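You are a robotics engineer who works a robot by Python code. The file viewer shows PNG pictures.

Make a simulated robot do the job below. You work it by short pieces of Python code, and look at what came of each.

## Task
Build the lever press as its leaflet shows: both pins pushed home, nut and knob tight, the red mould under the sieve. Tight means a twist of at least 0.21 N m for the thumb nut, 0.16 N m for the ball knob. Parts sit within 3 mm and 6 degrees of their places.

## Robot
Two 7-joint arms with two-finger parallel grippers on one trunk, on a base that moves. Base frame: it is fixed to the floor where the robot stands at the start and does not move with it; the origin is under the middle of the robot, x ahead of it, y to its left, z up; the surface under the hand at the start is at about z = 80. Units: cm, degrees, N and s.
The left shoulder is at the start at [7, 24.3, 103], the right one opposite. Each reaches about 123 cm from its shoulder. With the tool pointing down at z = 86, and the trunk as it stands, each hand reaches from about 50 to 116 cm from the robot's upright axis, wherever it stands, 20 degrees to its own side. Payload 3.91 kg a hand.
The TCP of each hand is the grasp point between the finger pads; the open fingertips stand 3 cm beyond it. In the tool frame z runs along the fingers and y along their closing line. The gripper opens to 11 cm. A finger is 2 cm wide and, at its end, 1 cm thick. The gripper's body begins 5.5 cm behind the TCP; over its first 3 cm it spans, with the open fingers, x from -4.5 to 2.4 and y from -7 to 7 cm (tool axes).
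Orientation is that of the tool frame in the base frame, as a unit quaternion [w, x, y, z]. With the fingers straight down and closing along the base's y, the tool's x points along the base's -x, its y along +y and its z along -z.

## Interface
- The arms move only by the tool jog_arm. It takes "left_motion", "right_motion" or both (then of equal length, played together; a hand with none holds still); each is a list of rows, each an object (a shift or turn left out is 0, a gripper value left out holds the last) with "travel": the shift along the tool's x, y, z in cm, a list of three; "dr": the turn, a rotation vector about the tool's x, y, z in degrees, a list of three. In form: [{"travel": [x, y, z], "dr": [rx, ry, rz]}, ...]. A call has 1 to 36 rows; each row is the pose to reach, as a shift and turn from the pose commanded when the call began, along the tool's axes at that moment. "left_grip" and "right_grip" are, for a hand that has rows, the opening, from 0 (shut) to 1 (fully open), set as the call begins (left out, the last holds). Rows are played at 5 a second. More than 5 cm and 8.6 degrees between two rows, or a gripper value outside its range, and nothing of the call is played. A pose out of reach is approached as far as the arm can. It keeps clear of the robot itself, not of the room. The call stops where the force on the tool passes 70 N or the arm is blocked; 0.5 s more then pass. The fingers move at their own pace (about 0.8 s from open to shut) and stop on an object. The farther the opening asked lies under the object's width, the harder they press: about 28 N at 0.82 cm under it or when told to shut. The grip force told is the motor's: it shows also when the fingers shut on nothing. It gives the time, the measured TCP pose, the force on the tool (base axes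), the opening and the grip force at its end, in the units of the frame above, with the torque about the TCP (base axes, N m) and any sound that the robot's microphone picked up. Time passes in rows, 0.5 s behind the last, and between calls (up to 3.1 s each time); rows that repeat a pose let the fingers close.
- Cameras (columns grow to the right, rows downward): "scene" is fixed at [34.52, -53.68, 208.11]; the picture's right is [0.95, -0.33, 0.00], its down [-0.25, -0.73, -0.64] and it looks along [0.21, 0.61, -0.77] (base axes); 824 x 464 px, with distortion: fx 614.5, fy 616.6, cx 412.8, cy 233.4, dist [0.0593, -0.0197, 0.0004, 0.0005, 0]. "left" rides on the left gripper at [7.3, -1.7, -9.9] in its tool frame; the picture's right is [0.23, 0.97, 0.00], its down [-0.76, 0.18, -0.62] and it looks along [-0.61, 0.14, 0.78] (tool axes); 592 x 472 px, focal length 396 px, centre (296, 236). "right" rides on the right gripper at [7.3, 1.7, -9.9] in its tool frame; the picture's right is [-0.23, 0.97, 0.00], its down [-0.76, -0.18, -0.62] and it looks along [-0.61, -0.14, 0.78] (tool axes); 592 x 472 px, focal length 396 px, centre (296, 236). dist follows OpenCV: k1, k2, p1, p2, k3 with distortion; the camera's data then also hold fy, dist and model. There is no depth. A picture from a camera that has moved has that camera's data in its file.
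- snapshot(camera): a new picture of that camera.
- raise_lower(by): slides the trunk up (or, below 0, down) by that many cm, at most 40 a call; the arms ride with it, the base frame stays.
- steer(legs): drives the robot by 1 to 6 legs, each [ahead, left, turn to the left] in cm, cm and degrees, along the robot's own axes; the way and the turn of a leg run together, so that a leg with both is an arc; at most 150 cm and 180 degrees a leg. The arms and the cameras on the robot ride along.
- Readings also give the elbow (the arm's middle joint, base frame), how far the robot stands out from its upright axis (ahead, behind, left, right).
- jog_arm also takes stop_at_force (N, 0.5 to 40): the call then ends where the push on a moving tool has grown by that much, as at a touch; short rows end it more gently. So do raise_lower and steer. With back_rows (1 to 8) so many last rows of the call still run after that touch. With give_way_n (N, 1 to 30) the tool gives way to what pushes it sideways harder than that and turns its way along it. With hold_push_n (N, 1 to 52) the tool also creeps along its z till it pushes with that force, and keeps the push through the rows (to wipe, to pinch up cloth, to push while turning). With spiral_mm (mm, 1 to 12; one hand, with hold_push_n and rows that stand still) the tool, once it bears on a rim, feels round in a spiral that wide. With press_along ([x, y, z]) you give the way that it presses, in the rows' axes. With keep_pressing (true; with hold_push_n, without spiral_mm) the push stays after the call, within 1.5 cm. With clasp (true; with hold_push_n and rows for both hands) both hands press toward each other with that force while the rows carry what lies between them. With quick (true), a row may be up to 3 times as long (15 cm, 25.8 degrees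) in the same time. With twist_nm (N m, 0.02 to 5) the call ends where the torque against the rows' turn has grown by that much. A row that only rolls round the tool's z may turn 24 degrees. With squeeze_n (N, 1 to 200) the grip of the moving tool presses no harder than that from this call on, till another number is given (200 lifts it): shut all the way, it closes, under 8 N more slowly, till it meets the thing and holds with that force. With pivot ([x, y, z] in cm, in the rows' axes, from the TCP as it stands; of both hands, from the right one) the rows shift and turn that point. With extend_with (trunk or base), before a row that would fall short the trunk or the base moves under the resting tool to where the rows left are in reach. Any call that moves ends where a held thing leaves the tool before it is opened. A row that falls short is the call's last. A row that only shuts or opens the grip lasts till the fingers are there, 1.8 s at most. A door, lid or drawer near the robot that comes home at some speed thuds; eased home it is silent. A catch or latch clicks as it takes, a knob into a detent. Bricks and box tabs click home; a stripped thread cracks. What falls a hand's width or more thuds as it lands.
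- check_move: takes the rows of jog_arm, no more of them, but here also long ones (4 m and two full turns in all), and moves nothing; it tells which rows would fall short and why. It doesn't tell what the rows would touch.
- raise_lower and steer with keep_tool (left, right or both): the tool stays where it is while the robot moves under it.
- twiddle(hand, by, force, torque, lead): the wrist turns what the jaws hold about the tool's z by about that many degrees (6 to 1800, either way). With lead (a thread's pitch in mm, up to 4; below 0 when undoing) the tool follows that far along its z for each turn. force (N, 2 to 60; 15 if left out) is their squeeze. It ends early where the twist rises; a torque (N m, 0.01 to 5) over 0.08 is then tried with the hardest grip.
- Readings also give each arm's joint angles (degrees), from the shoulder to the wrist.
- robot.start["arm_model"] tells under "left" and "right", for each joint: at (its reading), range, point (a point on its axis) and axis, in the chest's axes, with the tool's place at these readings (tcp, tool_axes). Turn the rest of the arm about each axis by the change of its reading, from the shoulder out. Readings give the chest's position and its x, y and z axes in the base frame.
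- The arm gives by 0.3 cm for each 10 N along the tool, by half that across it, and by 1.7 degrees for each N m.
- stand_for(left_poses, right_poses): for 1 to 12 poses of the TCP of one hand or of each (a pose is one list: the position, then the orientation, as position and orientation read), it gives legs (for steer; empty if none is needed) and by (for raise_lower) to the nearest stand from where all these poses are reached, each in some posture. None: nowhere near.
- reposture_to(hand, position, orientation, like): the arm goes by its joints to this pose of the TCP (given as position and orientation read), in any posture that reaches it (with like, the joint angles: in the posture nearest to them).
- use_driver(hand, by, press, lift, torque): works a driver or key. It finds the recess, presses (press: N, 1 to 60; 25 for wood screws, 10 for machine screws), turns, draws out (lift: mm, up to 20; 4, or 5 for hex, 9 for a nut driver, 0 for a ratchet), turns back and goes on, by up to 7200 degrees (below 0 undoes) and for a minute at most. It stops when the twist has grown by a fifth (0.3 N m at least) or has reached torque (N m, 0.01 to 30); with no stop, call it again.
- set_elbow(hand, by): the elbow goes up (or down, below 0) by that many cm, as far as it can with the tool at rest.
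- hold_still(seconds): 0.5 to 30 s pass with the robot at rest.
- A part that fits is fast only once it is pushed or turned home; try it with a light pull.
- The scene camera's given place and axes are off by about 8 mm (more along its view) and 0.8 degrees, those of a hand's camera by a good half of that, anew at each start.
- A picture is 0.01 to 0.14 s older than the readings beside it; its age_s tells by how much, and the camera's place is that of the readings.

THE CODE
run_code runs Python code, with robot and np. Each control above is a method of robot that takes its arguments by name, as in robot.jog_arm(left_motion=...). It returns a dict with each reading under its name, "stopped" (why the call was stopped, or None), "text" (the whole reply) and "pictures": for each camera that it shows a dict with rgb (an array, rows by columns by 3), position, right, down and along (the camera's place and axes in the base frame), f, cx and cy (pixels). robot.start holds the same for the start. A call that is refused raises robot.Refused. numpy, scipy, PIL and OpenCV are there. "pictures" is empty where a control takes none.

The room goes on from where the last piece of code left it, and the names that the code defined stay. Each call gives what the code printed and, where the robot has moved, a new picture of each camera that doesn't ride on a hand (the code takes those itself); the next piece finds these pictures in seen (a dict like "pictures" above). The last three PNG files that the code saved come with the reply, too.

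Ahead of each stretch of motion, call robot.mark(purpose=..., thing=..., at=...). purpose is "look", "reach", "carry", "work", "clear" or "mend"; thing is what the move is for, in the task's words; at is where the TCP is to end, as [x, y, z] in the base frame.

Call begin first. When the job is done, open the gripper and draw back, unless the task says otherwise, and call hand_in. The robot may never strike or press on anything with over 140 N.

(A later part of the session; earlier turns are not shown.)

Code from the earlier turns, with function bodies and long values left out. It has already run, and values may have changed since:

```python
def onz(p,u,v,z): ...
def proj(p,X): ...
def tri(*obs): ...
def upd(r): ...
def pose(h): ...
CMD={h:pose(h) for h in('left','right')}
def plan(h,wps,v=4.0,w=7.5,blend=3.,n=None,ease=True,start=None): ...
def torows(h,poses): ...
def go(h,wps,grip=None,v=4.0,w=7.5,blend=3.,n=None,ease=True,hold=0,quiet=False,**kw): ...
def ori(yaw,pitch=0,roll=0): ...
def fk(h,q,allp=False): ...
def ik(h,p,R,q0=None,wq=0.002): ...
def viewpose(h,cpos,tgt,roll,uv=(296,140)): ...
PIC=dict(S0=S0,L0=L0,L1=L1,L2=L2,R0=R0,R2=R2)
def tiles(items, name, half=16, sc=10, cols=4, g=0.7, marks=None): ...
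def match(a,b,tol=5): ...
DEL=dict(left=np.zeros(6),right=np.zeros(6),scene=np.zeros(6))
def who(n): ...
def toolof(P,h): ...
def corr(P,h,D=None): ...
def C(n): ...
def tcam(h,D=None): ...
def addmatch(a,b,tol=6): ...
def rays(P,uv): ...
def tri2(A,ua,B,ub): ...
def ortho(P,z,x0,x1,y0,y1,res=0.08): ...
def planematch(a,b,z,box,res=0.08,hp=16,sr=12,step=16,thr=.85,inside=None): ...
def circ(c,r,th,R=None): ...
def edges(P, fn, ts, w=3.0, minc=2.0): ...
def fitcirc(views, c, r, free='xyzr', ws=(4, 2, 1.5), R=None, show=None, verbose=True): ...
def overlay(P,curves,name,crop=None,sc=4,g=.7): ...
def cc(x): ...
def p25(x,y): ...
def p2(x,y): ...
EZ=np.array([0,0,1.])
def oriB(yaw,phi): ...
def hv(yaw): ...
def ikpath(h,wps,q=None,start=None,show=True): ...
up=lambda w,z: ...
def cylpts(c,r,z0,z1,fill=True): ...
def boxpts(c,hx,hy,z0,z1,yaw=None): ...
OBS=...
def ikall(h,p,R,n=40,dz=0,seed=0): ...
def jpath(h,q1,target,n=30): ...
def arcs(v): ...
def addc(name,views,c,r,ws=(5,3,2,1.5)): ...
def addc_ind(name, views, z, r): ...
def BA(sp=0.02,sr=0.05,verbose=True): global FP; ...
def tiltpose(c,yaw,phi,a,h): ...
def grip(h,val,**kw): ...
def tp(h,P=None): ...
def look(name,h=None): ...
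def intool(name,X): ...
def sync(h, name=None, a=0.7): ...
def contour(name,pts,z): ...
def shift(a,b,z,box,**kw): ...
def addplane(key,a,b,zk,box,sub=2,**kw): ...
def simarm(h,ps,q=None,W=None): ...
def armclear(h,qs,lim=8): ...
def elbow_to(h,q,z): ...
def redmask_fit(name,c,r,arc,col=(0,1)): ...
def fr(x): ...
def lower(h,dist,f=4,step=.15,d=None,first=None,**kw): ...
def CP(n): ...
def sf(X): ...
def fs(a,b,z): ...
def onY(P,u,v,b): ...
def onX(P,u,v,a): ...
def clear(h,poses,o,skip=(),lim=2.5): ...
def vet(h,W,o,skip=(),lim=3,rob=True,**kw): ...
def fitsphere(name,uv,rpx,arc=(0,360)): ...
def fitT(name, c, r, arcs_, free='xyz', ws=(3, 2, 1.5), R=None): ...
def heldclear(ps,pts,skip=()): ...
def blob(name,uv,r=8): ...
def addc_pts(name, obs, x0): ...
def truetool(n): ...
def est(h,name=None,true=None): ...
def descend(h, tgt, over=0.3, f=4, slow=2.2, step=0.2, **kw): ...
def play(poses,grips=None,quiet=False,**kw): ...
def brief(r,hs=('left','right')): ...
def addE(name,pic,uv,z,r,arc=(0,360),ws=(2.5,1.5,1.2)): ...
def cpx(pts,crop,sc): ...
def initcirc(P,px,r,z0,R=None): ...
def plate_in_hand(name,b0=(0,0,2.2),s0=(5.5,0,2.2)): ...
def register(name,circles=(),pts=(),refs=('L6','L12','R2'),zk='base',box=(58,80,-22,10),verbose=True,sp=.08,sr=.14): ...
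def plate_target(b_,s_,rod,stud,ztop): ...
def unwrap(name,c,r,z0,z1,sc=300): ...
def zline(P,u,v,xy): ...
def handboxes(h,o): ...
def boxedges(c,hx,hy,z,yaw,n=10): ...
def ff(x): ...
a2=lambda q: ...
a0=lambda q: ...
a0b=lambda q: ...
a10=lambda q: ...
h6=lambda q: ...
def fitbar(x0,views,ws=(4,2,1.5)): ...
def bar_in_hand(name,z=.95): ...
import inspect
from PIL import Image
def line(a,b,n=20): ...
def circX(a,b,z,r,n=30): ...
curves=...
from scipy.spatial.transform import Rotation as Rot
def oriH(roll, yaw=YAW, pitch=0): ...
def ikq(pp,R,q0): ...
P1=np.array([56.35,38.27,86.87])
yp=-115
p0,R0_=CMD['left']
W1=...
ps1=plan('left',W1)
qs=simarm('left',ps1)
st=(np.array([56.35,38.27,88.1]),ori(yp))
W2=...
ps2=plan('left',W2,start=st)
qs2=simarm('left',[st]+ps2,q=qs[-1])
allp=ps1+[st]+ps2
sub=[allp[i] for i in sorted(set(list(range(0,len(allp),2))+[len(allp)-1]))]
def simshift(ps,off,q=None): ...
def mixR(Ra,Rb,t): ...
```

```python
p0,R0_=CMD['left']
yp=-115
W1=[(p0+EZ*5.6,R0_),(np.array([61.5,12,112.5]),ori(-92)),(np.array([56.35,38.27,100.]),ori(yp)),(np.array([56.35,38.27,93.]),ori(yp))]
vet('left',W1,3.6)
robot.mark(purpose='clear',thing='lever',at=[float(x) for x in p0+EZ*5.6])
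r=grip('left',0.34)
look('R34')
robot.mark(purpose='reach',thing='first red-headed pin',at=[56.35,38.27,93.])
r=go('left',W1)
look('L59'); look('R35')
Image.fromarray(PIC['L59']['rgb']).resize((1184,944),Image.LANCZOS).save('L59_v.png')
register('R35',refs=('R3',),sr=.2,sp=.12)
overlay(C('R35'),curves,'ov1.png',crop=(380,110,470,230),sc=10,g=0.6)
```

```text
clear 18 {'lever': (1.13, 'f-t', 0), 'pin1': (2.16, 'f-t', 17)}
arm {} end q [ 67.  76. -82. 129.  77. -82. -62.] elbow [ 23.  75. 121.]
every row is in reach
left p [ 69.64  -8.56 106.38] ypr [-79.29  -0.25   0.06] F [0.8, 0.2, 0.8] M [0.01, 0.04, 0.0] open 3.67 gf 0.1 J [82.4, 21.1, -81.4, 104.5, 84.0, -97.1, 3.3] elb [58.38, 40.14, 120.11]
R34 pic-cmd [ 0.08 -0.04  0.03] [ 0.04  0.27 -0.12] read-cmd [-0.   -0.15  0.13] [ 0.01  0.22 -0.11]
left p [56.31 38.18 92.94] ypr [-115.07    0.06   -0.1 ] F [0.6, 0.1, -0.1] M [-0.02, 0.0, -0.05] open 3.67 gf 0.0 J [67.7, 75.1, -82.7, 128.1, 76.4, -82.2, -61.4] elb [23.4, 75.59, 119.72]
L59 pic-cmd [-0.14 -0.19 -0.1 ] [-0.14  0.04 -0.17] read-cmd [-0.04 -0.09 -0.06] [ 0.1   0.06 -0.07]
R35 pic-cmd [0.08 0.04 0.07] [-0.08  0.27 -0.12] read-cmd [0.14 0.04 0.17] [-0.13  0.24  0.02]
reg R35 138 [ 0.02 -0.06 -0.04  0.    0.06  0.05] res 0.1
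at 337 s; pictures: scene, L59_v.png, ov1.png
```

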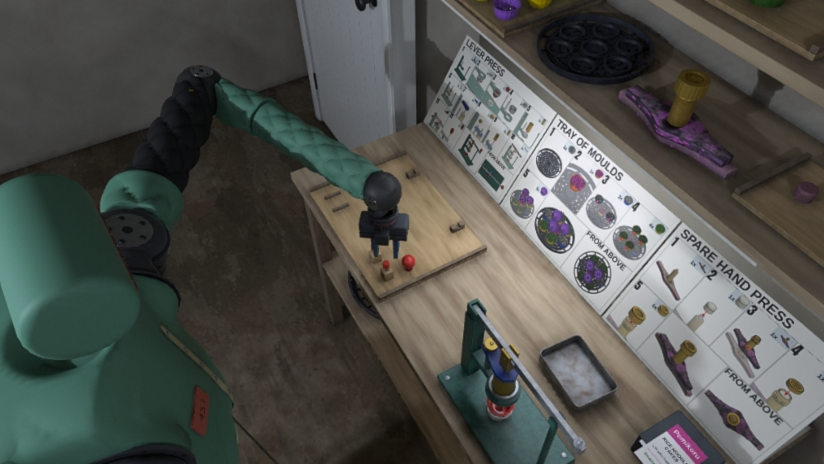

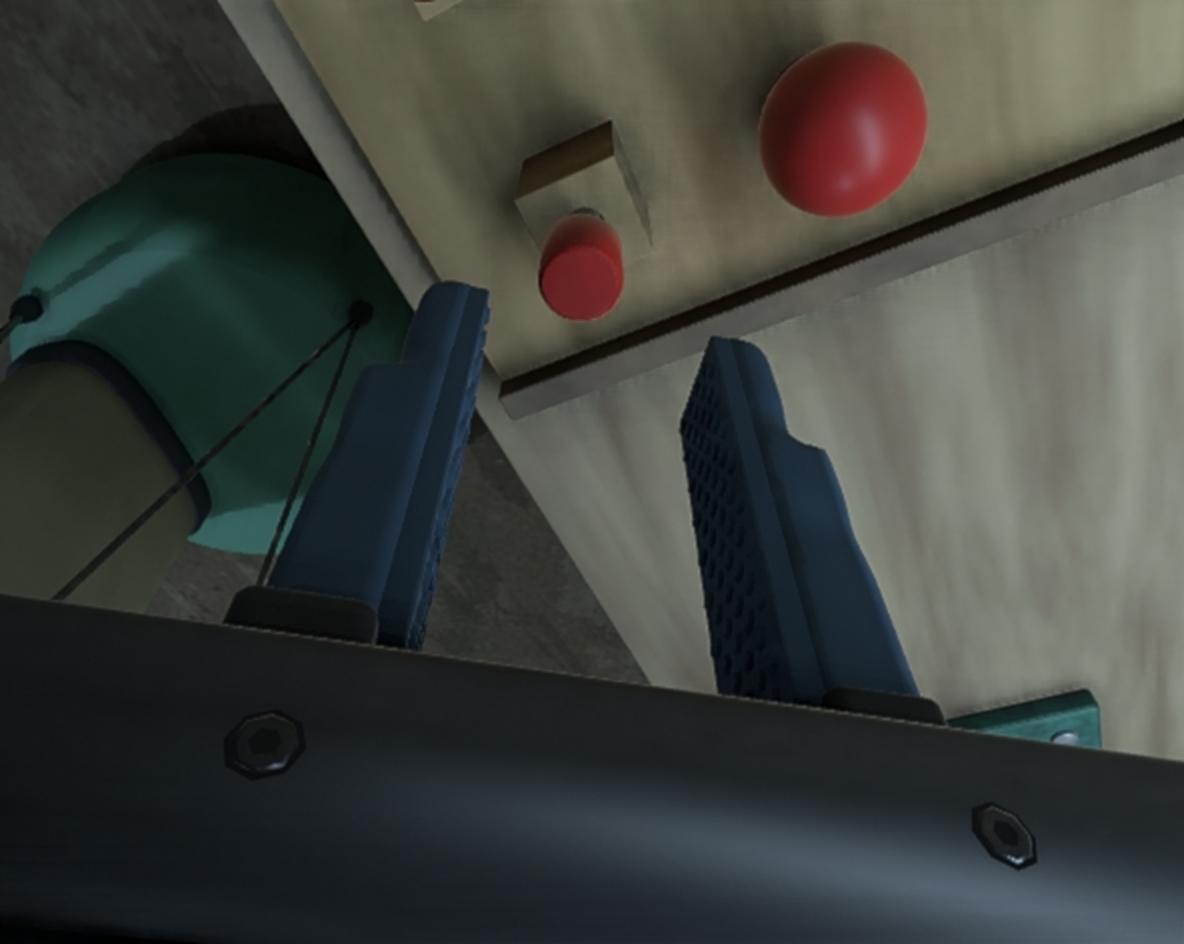

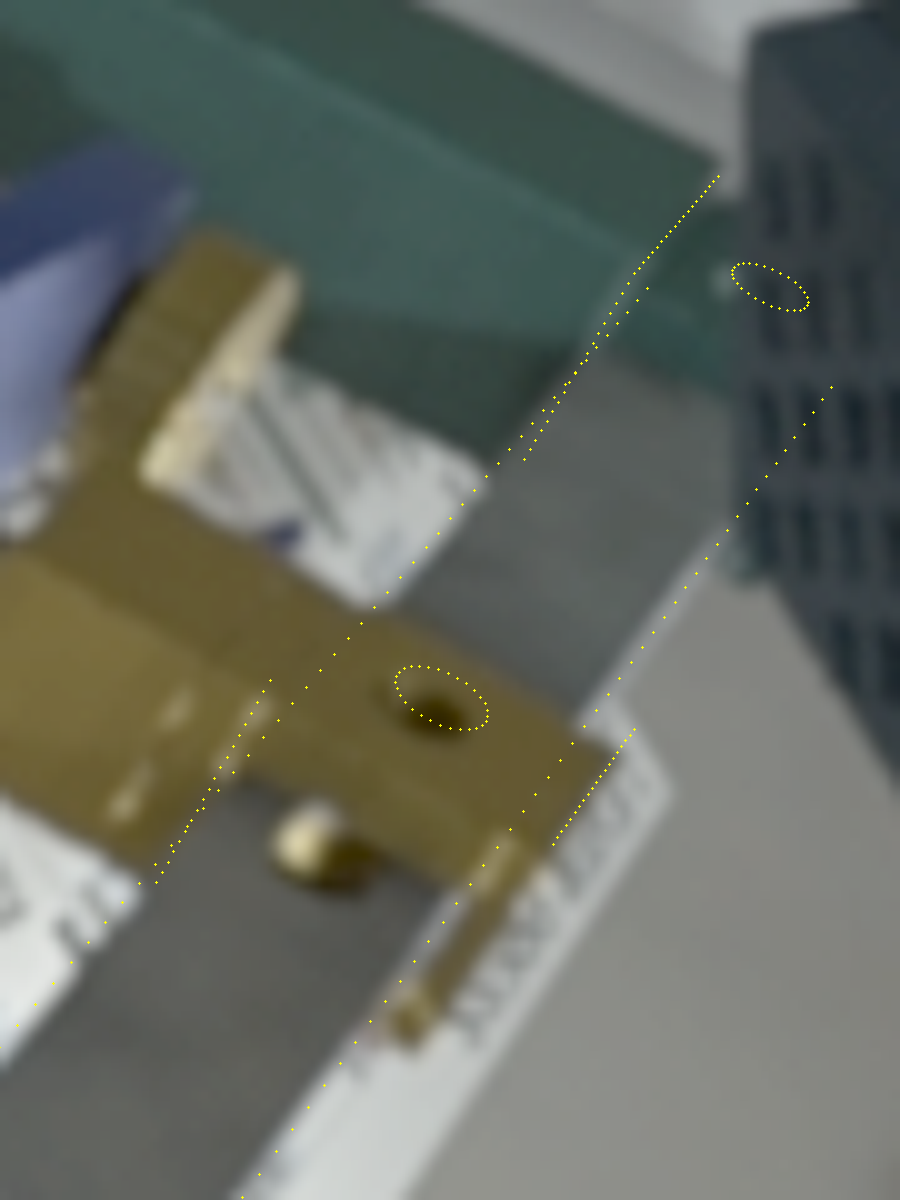

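```python
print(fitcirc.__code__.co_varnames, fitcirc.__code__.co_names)
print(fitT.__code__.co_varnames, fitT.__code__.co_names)
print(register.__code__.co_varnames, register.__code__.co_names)
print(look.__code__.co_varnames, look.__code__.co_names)
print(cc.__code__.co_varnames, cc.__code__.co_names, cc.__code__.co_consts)
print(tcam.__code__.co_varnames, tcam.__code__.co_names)
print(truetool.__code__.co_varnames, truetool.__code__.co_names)
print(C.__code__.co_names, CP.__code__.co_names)
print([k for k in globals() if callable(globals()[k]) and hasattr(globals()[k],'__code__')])
def circZ(c,r,n=40):
    t=np.linspace(0,2*np.pi,n); return np.c_[c[0]+r*np.cos(t),c[1]+r*np.sin(t),np.full(n,c[2])]
overlay(C('L59'),[circZ(P1,0.85),circZ(P1-2*EZ,0.85),circZ(P1-3.07*EZ,0.43)],'ov1.png',crop=(245,50,345,175),sc=9,g=0.6)
```

```text
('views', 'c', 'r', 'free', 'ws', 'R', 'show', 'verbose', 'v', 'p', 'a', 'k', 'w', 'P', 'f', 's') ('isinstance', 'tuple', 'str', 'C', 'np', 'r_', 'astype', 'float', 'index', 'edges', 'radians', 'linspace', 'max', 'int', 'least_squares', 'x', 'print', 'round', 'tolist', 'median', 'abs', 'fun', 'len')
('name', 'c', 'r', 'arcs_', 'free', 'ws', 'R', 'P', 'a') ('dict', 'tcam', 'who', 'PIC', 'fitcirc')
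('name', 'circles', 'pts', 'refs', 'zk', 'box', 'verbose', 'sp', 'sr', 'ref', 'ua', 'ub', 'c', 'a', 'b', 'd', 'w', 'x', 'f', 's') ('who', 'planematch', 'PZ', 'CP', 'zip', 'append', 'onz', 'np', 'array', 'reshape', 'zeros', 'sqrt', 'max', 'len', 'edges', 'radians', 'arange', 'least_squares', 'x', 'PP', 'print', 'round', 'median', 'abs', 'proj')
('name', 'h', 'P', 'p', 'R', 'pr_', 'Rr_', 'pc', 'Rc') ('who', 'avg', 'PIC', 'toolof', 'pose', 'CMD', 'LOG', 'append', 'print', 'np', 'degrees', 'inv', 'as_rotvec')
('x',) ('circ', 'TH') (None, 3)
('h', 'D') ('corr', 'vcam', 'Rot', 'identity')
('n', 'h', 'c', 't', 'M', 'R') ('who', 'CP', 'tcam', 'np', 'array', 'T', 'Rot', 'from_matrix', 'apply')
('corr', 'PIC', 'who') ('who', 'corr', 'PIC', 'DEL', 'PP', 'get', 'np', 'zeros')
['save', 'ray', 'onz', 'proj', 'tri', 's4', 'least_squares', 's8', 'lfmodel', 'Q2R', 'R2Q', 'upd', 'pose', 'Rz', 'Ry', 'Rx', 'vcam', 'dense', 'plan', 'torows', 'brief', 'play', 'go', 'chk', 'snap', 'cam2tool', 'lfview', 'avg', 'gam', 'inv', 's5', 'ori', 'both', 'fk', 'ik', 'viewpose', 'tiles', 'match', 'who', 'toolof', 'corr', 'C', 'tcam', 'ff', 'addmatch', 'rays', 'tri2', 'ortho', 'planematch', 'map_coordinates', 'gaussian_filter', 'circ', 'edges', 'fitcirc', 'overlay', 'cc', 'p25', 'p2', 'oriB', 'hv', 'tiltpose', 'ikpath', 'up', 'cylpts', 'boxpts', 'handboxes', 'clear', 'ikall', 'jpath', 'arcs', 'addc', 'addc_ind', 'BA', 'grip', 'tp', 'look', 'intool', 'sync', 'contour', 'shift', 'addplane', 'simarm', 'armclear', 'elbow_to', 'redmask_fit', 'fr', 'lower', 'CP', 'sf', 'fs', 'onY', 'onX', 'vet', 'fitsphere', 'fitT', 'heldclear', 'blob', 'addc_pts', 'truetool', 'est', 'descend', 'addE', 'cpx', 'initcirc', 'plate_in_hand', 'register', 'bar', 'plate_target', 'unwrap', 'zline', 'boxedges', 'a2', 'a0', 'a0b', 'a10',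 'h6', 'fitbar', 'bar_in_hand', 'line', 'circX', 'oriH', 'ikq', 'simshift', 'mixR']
at 337 s; pictures: ov1.png
```

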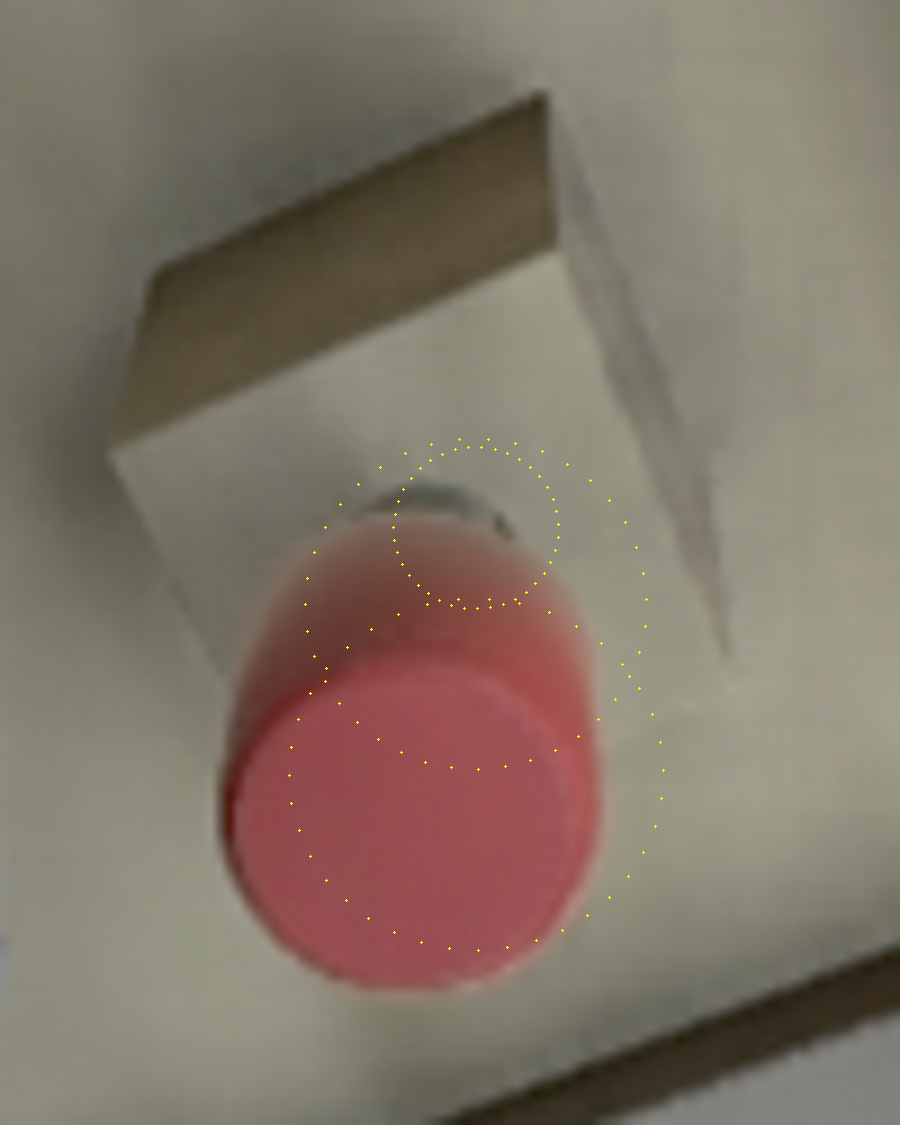

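```python
robot.mark(purpose='reach',thing='first red-headed pin (stand back so it can be pushed in level)',at=[56.35,38.27,93.])
r=upd(robot.steer(legs=[[-20,0,0]],keep_tool='left'))
print(r['text'][:1500])
CMD['right']=pose('right')
look('L60'); 
Image.fromarray(PIC['L60']['rgb']).resize((1184,944),Image.LANCZOS).save('L60_v.png')
overlay(C('L60'),[circZ(P1,0.85),circZ(P1-2*EZ,0.85),circZ(P1-3.07*EZ,0.43)],'ov1.png',crop=(245,50,345,175),sc=9,g=0.6)
```

```text
time_s: 341.8
left_position: [56.39, 38.04, 92.89]
left_orientation: [-0.001, 0.844, 0.537, 0.0]
left_ft_force: [-0.3, -0.1, 0.2]
left_moment: [0.0, -0.02, -0.03]
left_opening: 3.67
left_finger_force: 0.0
left_joint angles: [71.3, 59.3, -80.5, 102.1, 79.2, -85.2, -72.5]
left_elbow: [16.44, 68.6, 117.5]
right_position: [41.93, -28.85, 103.02]
right_orientation: [0.12, -0.257, 0.834, 0.473]
right_ft_force: [0.1, -0.3, 0.8]
right_moment: [0.04, -0.02, -0.01]
right_opening: 10.99
right_finger_force: 0.1
right_joint angles: [15.2, 32.6, 3.6, 118.0, -81.4, 100.8, -171.4]
right_elbow: [2.74, -53.54, 83.64]
trunk travel left (down, up): [-71.0, 23.0]
robot x, y, heading: [-19.84, -0.03, -0.1]
stands out: [82.4, 27.0, 77.8, 62.4]
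chest position: [-19.06, 0.11, 126.45]
chest axes: [[1.0, 0.0, -0.0076], [0.0, 1.0, -0.0007], [0.0076, 0.0007, 1.0]]
L60 pic-cmd [ 0.02 -0.14 -0.06] [-0.11  0.01 -0.09] read-cmd [ 0.04 -0.23 -0.11] [ 0.1   0.06 -0.07]
at 342 s; pictures: scene, L60_v.png, ov1.png
```

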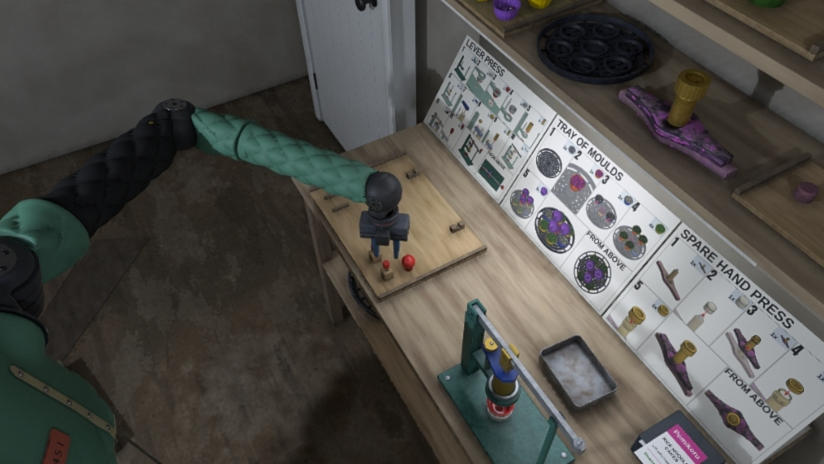

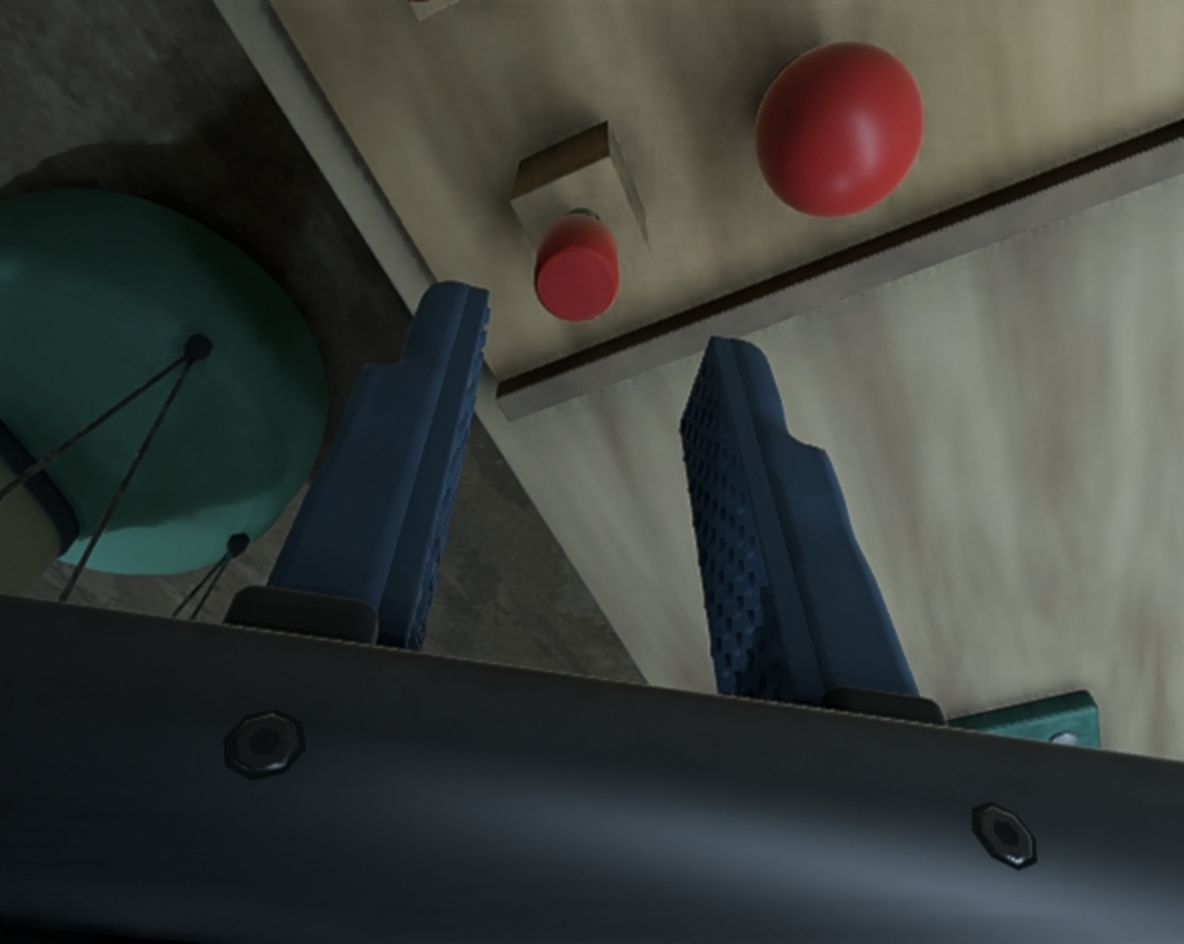

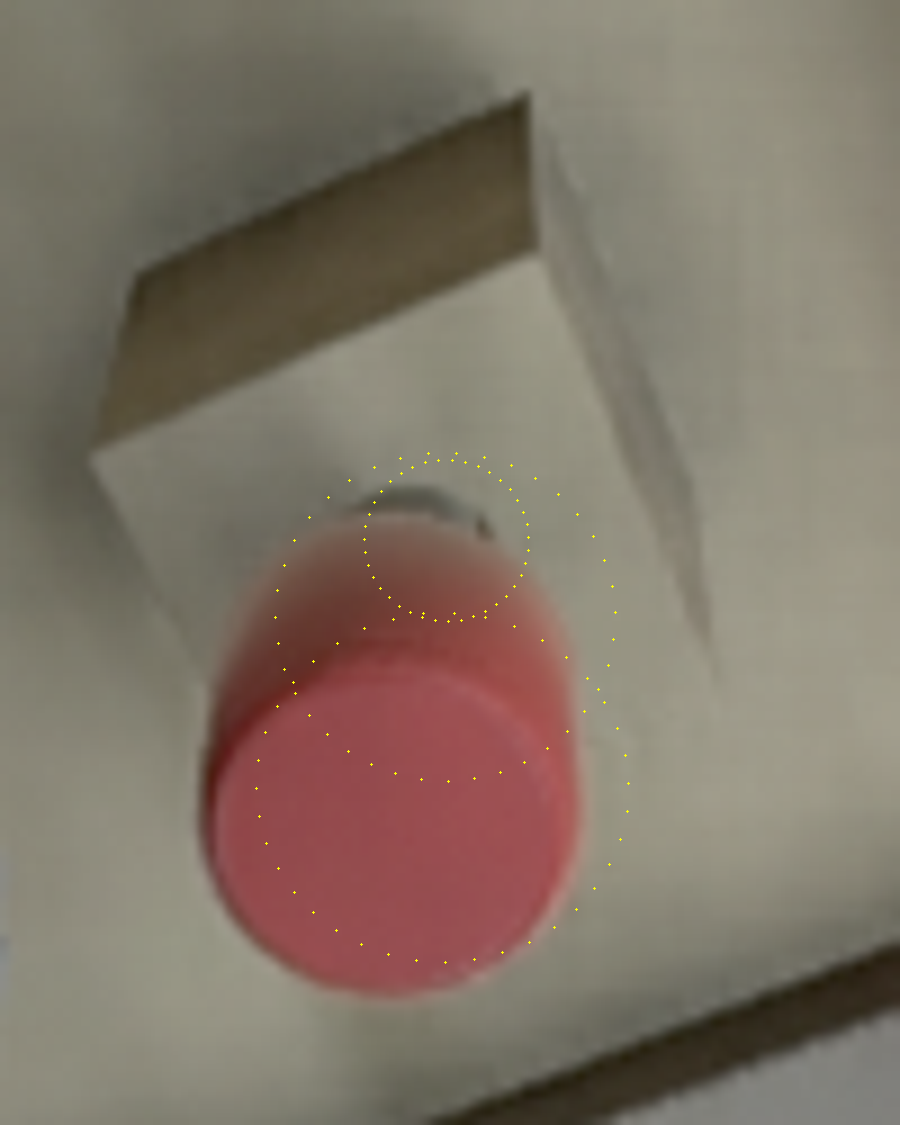

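```python
cands=[]
for n in PIC:
    if n[0] not in 'LR': continue
    try: P=C(n)
    except Exception as e: continue
    c=P1-1.0*EZ; d=c-P['position']
    if d@P['along']<1: continue
    u,v=proj(P,c)[:2] if np.ndim(proj(P,c))==1 else proj(P,c)[0]
    if 15<u<577 and 15<v<300: cands.append((n,round(np.linalg.norm(d),1),round(np.degrees(np.arccos(-d[2]/np.linalg.norm(d)))),round(u),round(v)))
print(cands)
print(fitsphere('L60',(420,65),42))
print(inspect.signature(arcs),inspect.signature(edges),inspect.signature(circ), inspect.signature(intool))
```

```text
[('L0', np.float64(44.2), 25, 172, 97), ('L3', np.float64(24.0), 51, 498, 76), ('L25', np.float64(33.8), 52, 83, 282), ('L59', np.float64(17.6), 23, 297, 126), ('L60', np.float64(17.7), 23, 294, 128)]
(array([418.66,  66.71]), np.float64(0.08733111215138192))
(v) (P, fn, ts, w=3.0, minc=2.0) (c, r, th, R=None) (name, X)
at 342 s; pictures: none, as the robot has not moved
```

```python
for n in ['L3','L25']:
    P=C(n); u,v=np.ravel(proj(P,P1-1.5*EZ))[:2]
    overlay(P,[circZ(P1,0.85),circZ(P1-1.8*EZ,0.85),circZ(P1-3.07*EZ,0.43)],n+'_p.png',crop=(int(u-40),int(v-45),int(u+40),int(v+45)),sc=10,g=0.6)
P=C('L60'); print('knob pred',proj(P,np.array([62.36,39.08,83.78])))
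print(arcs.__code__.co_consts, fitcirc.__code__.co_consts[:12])
```

```text
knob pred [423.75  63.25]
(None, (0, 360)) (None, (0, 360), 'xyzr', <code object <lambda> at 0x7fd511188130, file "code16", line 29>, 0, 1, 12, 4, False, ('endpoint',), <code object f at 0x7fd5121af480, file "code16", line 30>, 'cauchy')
at 342 s; pictures: L3_p.png, L25_p.png
```

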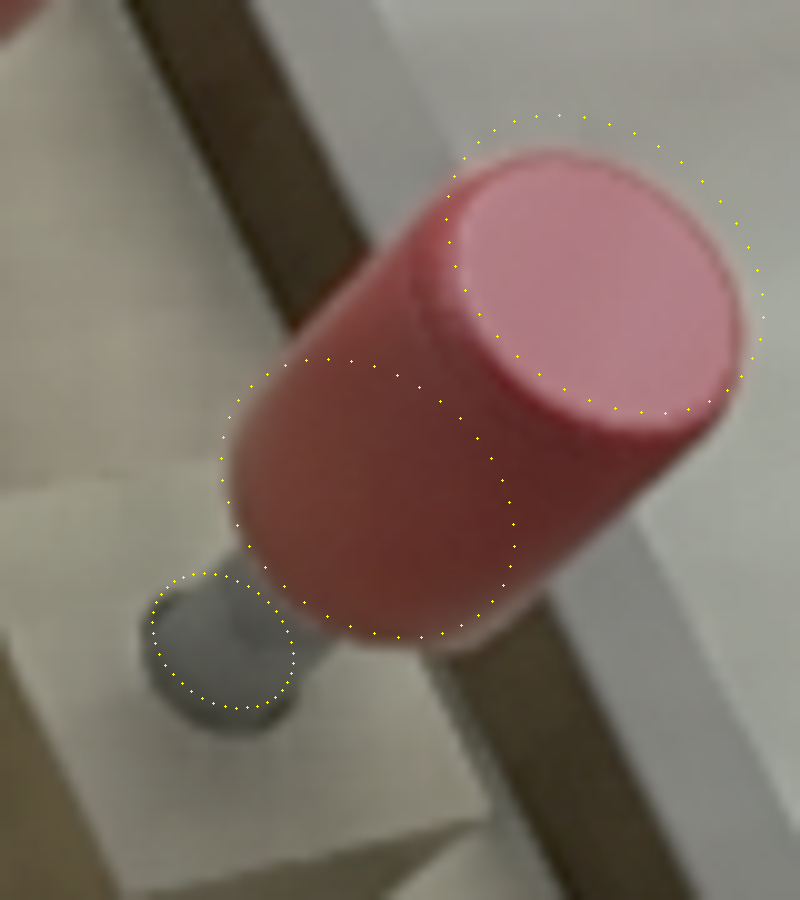

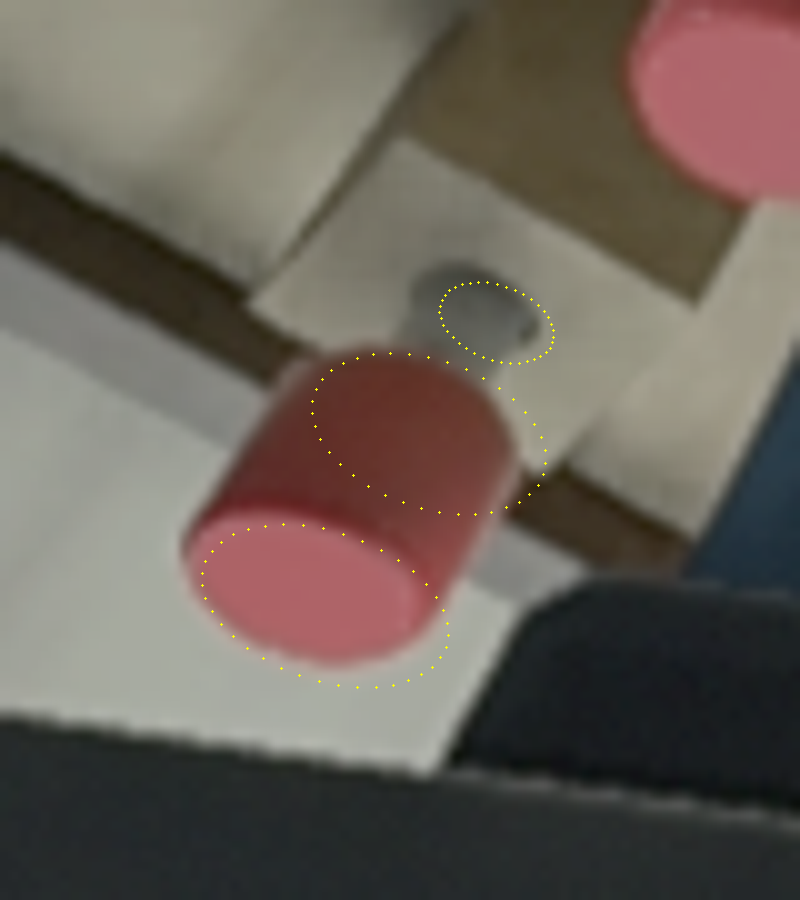

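```python
X=tri((C('L3'),*(np.array([458,31])+np.array([600,292])/10-0.5)),(C('L60'),*(np.array([245,50])+np.array([385,833])/9-0.5)),(C('L59'),*(np.array([245,50])+np.array([405,828])/9-0.5))) if True else None
print(X)
P=C('L3'); print(np.ravel(proj(P,P1-1.5*EZ)))
P=C('L25'); print(np.ravel(proj(P,P1-1.5*EZ)))
def cropo(n,c,hw,hh):
    u,v=np.ravel(proj(C(n),c))[:2]; return np.array([int(u-hw),int(v-hh)])
o3=cropo('L3',P1-1.5*EZ,40,45); o25=cropo('L25',P1-1.5*EZ,40,45)
obs=[(C('L3'),*(o3+np.array([600,292])/10-0.5)),(C('L25'),*(o25+np.array([305,588])/10-0.5)),(C('L60'),*(np.array([245,50])+np.array([385,833])/9-0.5)),(C('L59'),*(np.array([245,50])+np.array([405,828])/9-0.5))]
print(tri(*obs))
u,v=np.array([245,50])+np.array([385,833])/9-0.5
for z in (86.6,86.75,86.9):
    Xw=onz(C('L60'),u,v,z); print(z,Xw,intool('L60',Xw))
print(truetool('L60')[0], CMD['left'][0], pose('left')[0])
```

```text
(array([56.1 , 38.39, 87.38]), [0.06, 0.02, 0.06])
[492.04  82.57]
[ 85.8 277.8]
(array([56.09, 38.25, 86.91]), [0.15, 0.09, 0.09, 0.15])
86.6 [56.01 38.01 86.6 ] [-0.24 -0.28  6.34]
86.75 [56.03 38.08 86.75] [-0.17 -0.29  6.19]
86.9 [56.05 38.15 86.9 ] [-0.1  -0.3   6.04]
[56.37 38.13 92.94] [56.35 38.27 93.  ] [56.39 38.04 92.89]
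at 342 s; pictures: none, as the robot has not moved
```

```python
p0,R0_=CMD['left']
tgt=p0+R0_.apply([-0.15,-0.29,4.6])
robot.mark(purpose='reach',thing='first red-headed pin',at=[float(x) for x in tgt])
r=go('left',[(p0+R0_.apply([-0.15,-0.29,2.0]),R0_),(tgt,R0_)],v=1.3,blend=1.0)
look('L61')
T=dict(tcam('left',DEL['left']) if False else C('L61'))
Image.fromarray(PIC['L61']['rgb']).crop((220,80,380,240)).resize((1120,1120),Image.BICUBIC).save('L61_v.png')
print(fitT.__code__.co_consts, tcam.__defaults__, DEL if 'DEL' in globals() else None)
```

```text
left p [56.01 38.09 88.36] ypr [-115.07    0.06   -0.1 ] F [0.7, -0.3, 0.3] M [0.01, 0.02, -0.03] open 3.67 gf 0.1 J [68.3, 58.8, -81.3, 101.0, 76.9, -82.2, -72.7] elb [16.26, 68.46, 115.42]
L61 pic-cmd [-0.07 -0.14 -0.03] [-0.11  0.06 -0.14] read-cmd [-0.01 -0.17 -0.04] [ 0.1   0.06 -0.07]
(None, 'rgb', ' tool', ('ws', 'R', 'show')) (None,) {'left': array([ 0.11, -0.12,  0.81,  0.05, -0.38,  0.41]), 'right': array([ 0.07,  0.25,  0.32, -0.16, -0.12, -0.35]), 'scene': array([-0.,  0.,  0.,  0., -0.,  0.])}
at 343 s; pictures: scene, L61_v.png
```

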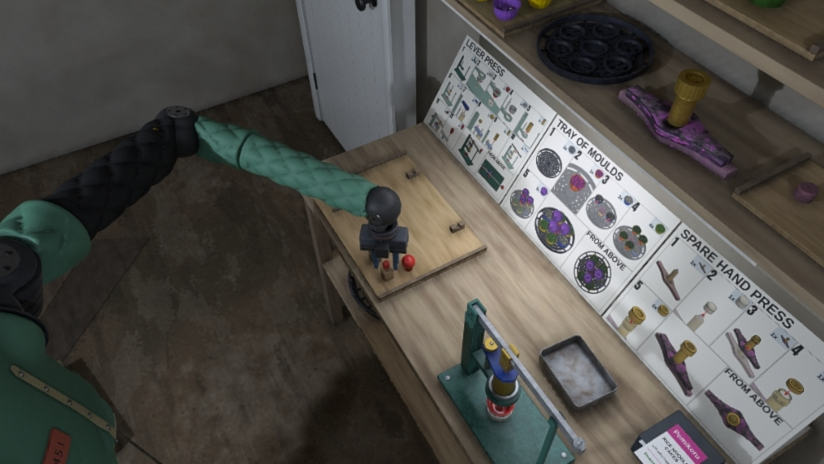

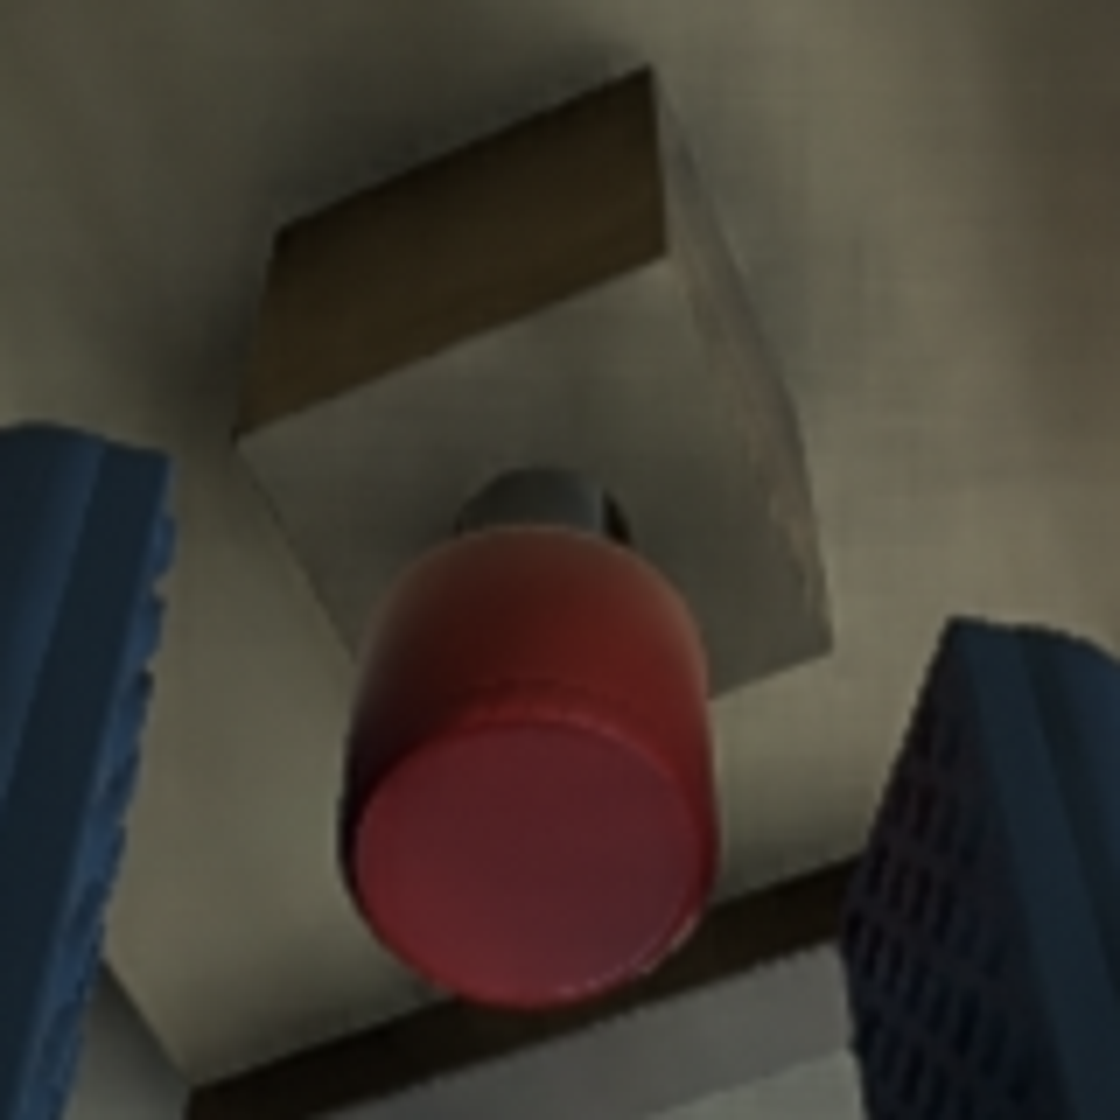

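```python
def TC(name):
    P=dict(tcam('left')); P['rgb']=PIC[name]['rgb']; return P
T=TC('L61')
u,v=np.array([220,80])+np.array([527,862])/7-0.5
for z in (1.3,1.54,1.8): print(z,onz(T,u,v,z))
print(tri((C('L61'),u,v),*obs[:1]), tri((C('L61'),u,v),obs[2]), tri((C('L61'),u,v),*obs))
c=onz(T,u,v,1.54)
overlay(T,[circZ(c,0.75),circZ(c+[0,0,0.12],0.85),circZ(c+[0,0,1.7],0.85),circZ(c+[0,0,3.0],0.4)],'ov1.png',crop=(250,120,340,235),sc=10,g=0.6)
```

```text
1.3 [ 0.12 -0.01  1.3 ]
1.54 [-0.04  0.03  1.54]
1.8 [-0.21  0.06  1.8 ]
(array([56.05, 38.37, 87.06]), [0.13, 0.13]) (array([56.03, 38.23, 87.07]), [0.04, 0.04]) (array([56.07, 38.25, 86.95]), [0.11, 0.17, 0.12, 0.07, 0.12])
at 343 s; pictures: ov1.png
```

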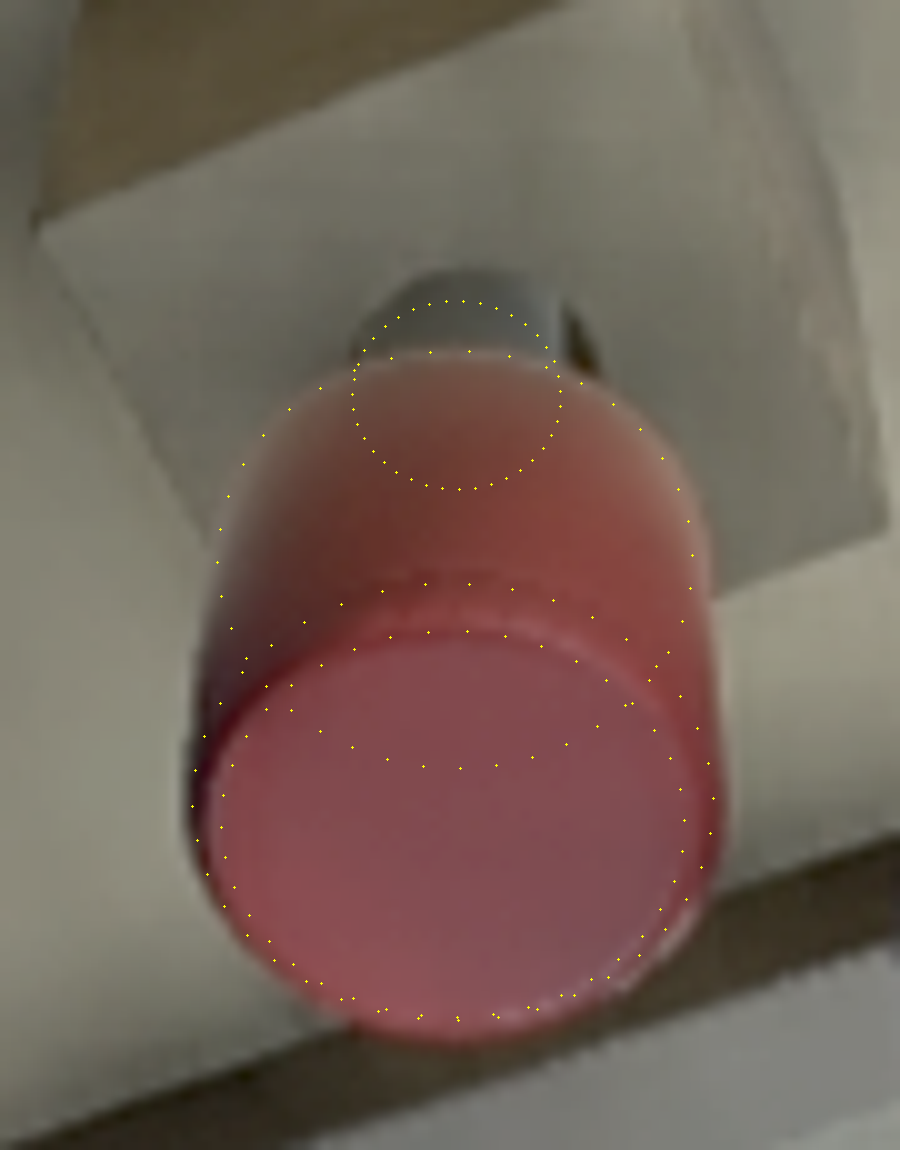

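```python
r=grip('left',0.0)
look('L62')
p0,R0_=CMD['left']
robot.mark(purpose='carry',thing='first red-headed pin',at=[float(x) for x in fs(-10.2,11,104.25)])
r=go('left',[(p0+EZ*5.0,R0_)],v=1.0)
look('L63')
for n in ['L62','L63']:
    a=np.array(Image.fromarray(PIC[n]['rgb']).crop((220,40,380,240)).resize((800,1000),Image.BICUBIC))/255
    Image.fromarray((a**0.6*255).astype('uint8')).save(n+'_v.png')
```

```text
left p [55.98 38.09 88.39] ypr [-115.07   -0.1    -0.06] F [0.0, 0.0, -0.7] M [0.01, -0.01, 0.01] open 1.65 gf 28.1 J [68.3, 58.8, -81.2, 101.1, 77.0, -82.2, -72.7] elb [16.4, 68.61, 115.45]
L62 pic-cmd [-0.09 -0.13 -0.01] [-0.14  0.11 -0.14] read-cmd [-0.04 -0.17 -0.01] [-0.06  0.1  -0.07]
left p [56.07 38.04 93.34] ypr [-115.07   -0.13   -0.22] F [0.2, -0.6, -1.4] M [-0.02, -0.04, 0.05] open 1.65 gf 27.4 J [71.9, 59.7, -80.7, 102.8, 79.6, -85.5, -72.2] elb [16.24, 69.32, 117.43]
L63 pic-cmd [-0.15 -0.23 -0.11] [-0.2   0.13 -0.09] read-cmd [ 0.05 -0.22 -0.06] [-0.03  0.25 -0.07]
at 346 s; pictures: scene, L62_v.png, L63_v.png
```

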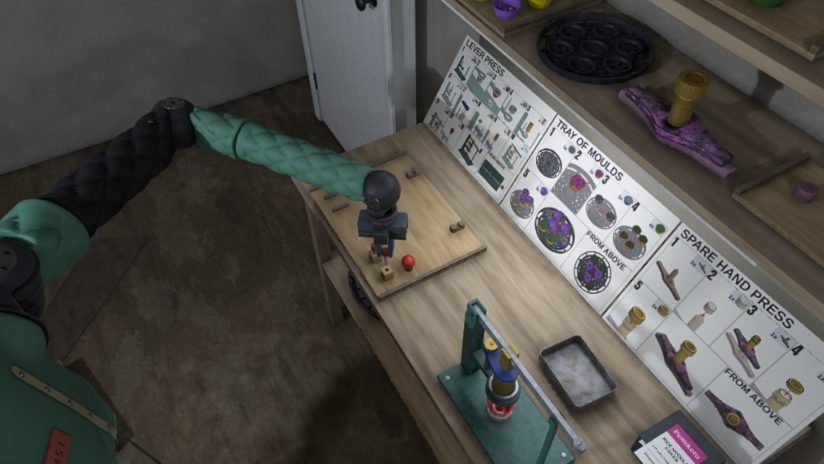

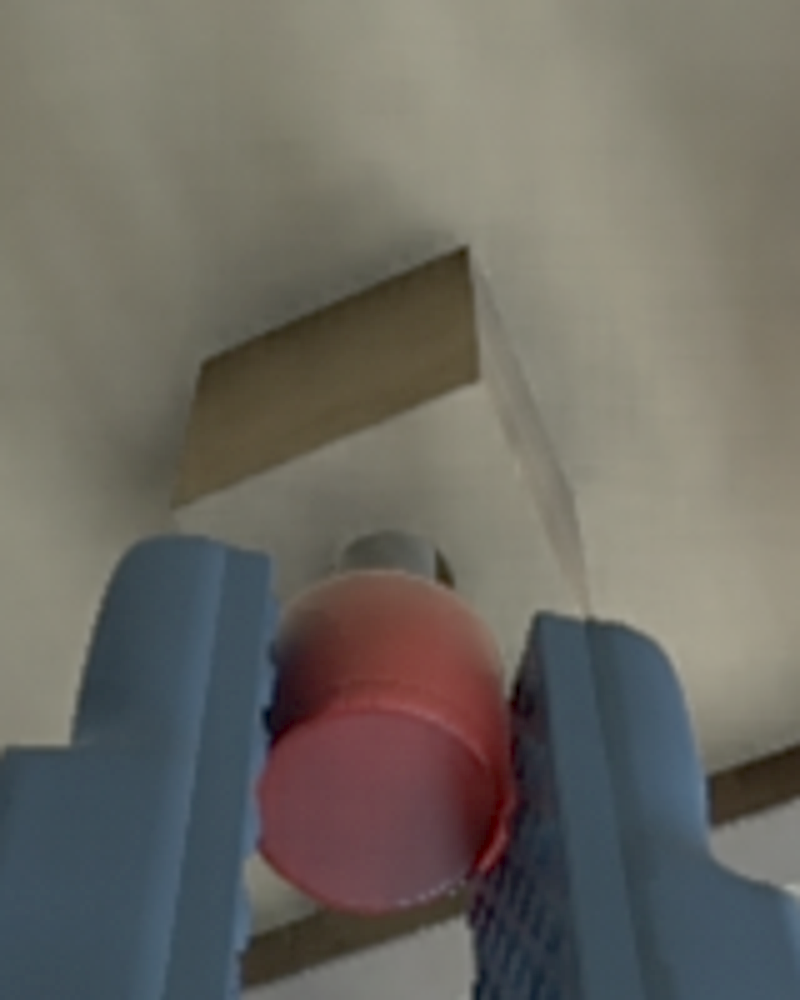

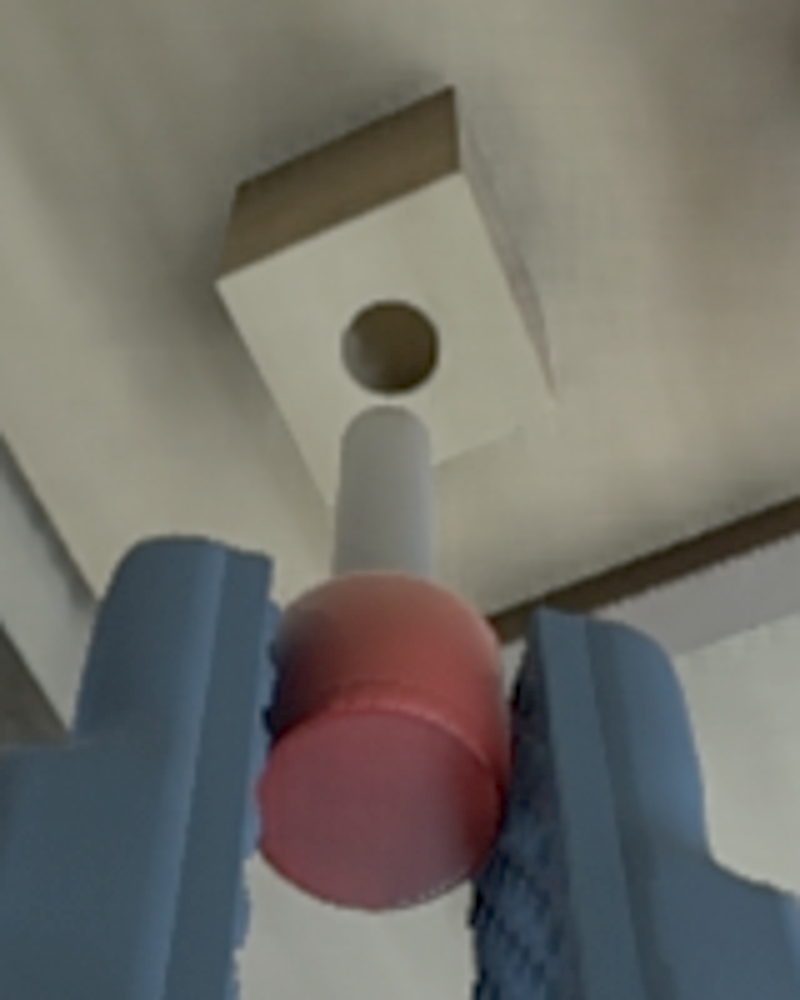

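```python
OBS['rhand']=OBS['rhand']+np.array([-19.9,0,0])
OBS['pin1']=OBS['pin1'][OBS['pin1'][:,2]<84]
p0,R0_=CMD['left']
RH=oriH(0)
pre=fs(-10.2,11.0,104.25)
W2=[(np.array([56.3,33,99.]),mixR(R0_,RH,0.17)),(np.array([56,18,104.]),mixR(R0_,RH,0.62)),(pre,RH)]
ps=vet('left',W2,1.8)
ps=plan('left',W2)
pinpts=np.array([[0,0,z] for z in np.arange(3,7.6,0.5)])
print(heldclear(ps,pinpts))
qs=simarm('left',ps)
for q_,(p_,R_) in zip(qs,ps): print(np.round(q_).astype(int),np.round(p_,1),np.round(sf(p_+R_.apply([0,0,7.5])),1))
```

```text
clear 16 {}
arm {} end q [  86.   31. -111.  120.  -11. -103.  -72.] elbow [ 35.  49. 122.]
every row is in reach
held {'pin1': (np.float64(3.43), 0), 'post': (np.float64(1.1), 13), 'lever': (np.float64(2.13), 14)}
None
[ 73  60 -81 105  77 -86 -71] [56.1 37.3 94.4] [-4.1 42.7 87. ]
[ 74  59 -81 108  73 -87 -70] [56.2 35.4 96.4] [-3.7 41.1 89. ]
[ 76  58 -82 111  67 -88 -68] [56.3 33.2 98.5] [-3.3 39.3 91.3]
[ 77  56 -83 114  60 -89 -67] [56.3 30.9 99.7] [-2.9 37.3 92.7]
[ 78  55 -85 117  54 -91 -66] [ 56.2  28.6 100.5] [-2.7 35.2 93.8]
[ 79  53 -86 119  47 -92 -65] [ 56.2  26.3 101.2] [-2.5 33.  95.1]
[ 80  51 -88 121  41 -94 -65] [ 56.1  23.9 102. ] [-2.3 30.8 96.3]
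[ 80  48 -90 122  34 -96 -65] [ 56.1  21.6 102.8] [-2.2 28.6 97.7]
[ 81  46 -93 123  28 -97 -65] [ 56.   19.3 103.6] [-2.1 26.2 99.1]
[ 82  44 -95 124  21 -99 -66] [ 56.   16.9 104. ] [ -2.   23.8 100.2]
[  83   41  -98  124   14 -100  -67] [ 56.1  14.6 104.1] [ -2.   21.4 101. ]
[  83   38 -101  123    7 -101  -68] [ 56.2  12.2 104.1] [ -2.   18.8 101.8]
[  84   36 -105  122    1 -102  -69] [ 56.3   9.8 104.2] [ -2.2  16.2 102.7]
[  85   33 -108  121   -6 -102  -70] [ 56.4   7.5 104.2] [ -2.4  13.6 103.5]
[  85   32 -110  120   -9 -103  -71] [ 56.4   6.  104.2] [ -2.6  11.8 104. ]
[  86   31 -111  120  -11 -103  -72] [ 56.5   5.3 104.2] [ -2.7  11.  104.2]
at 346 s; pictures: scene
```

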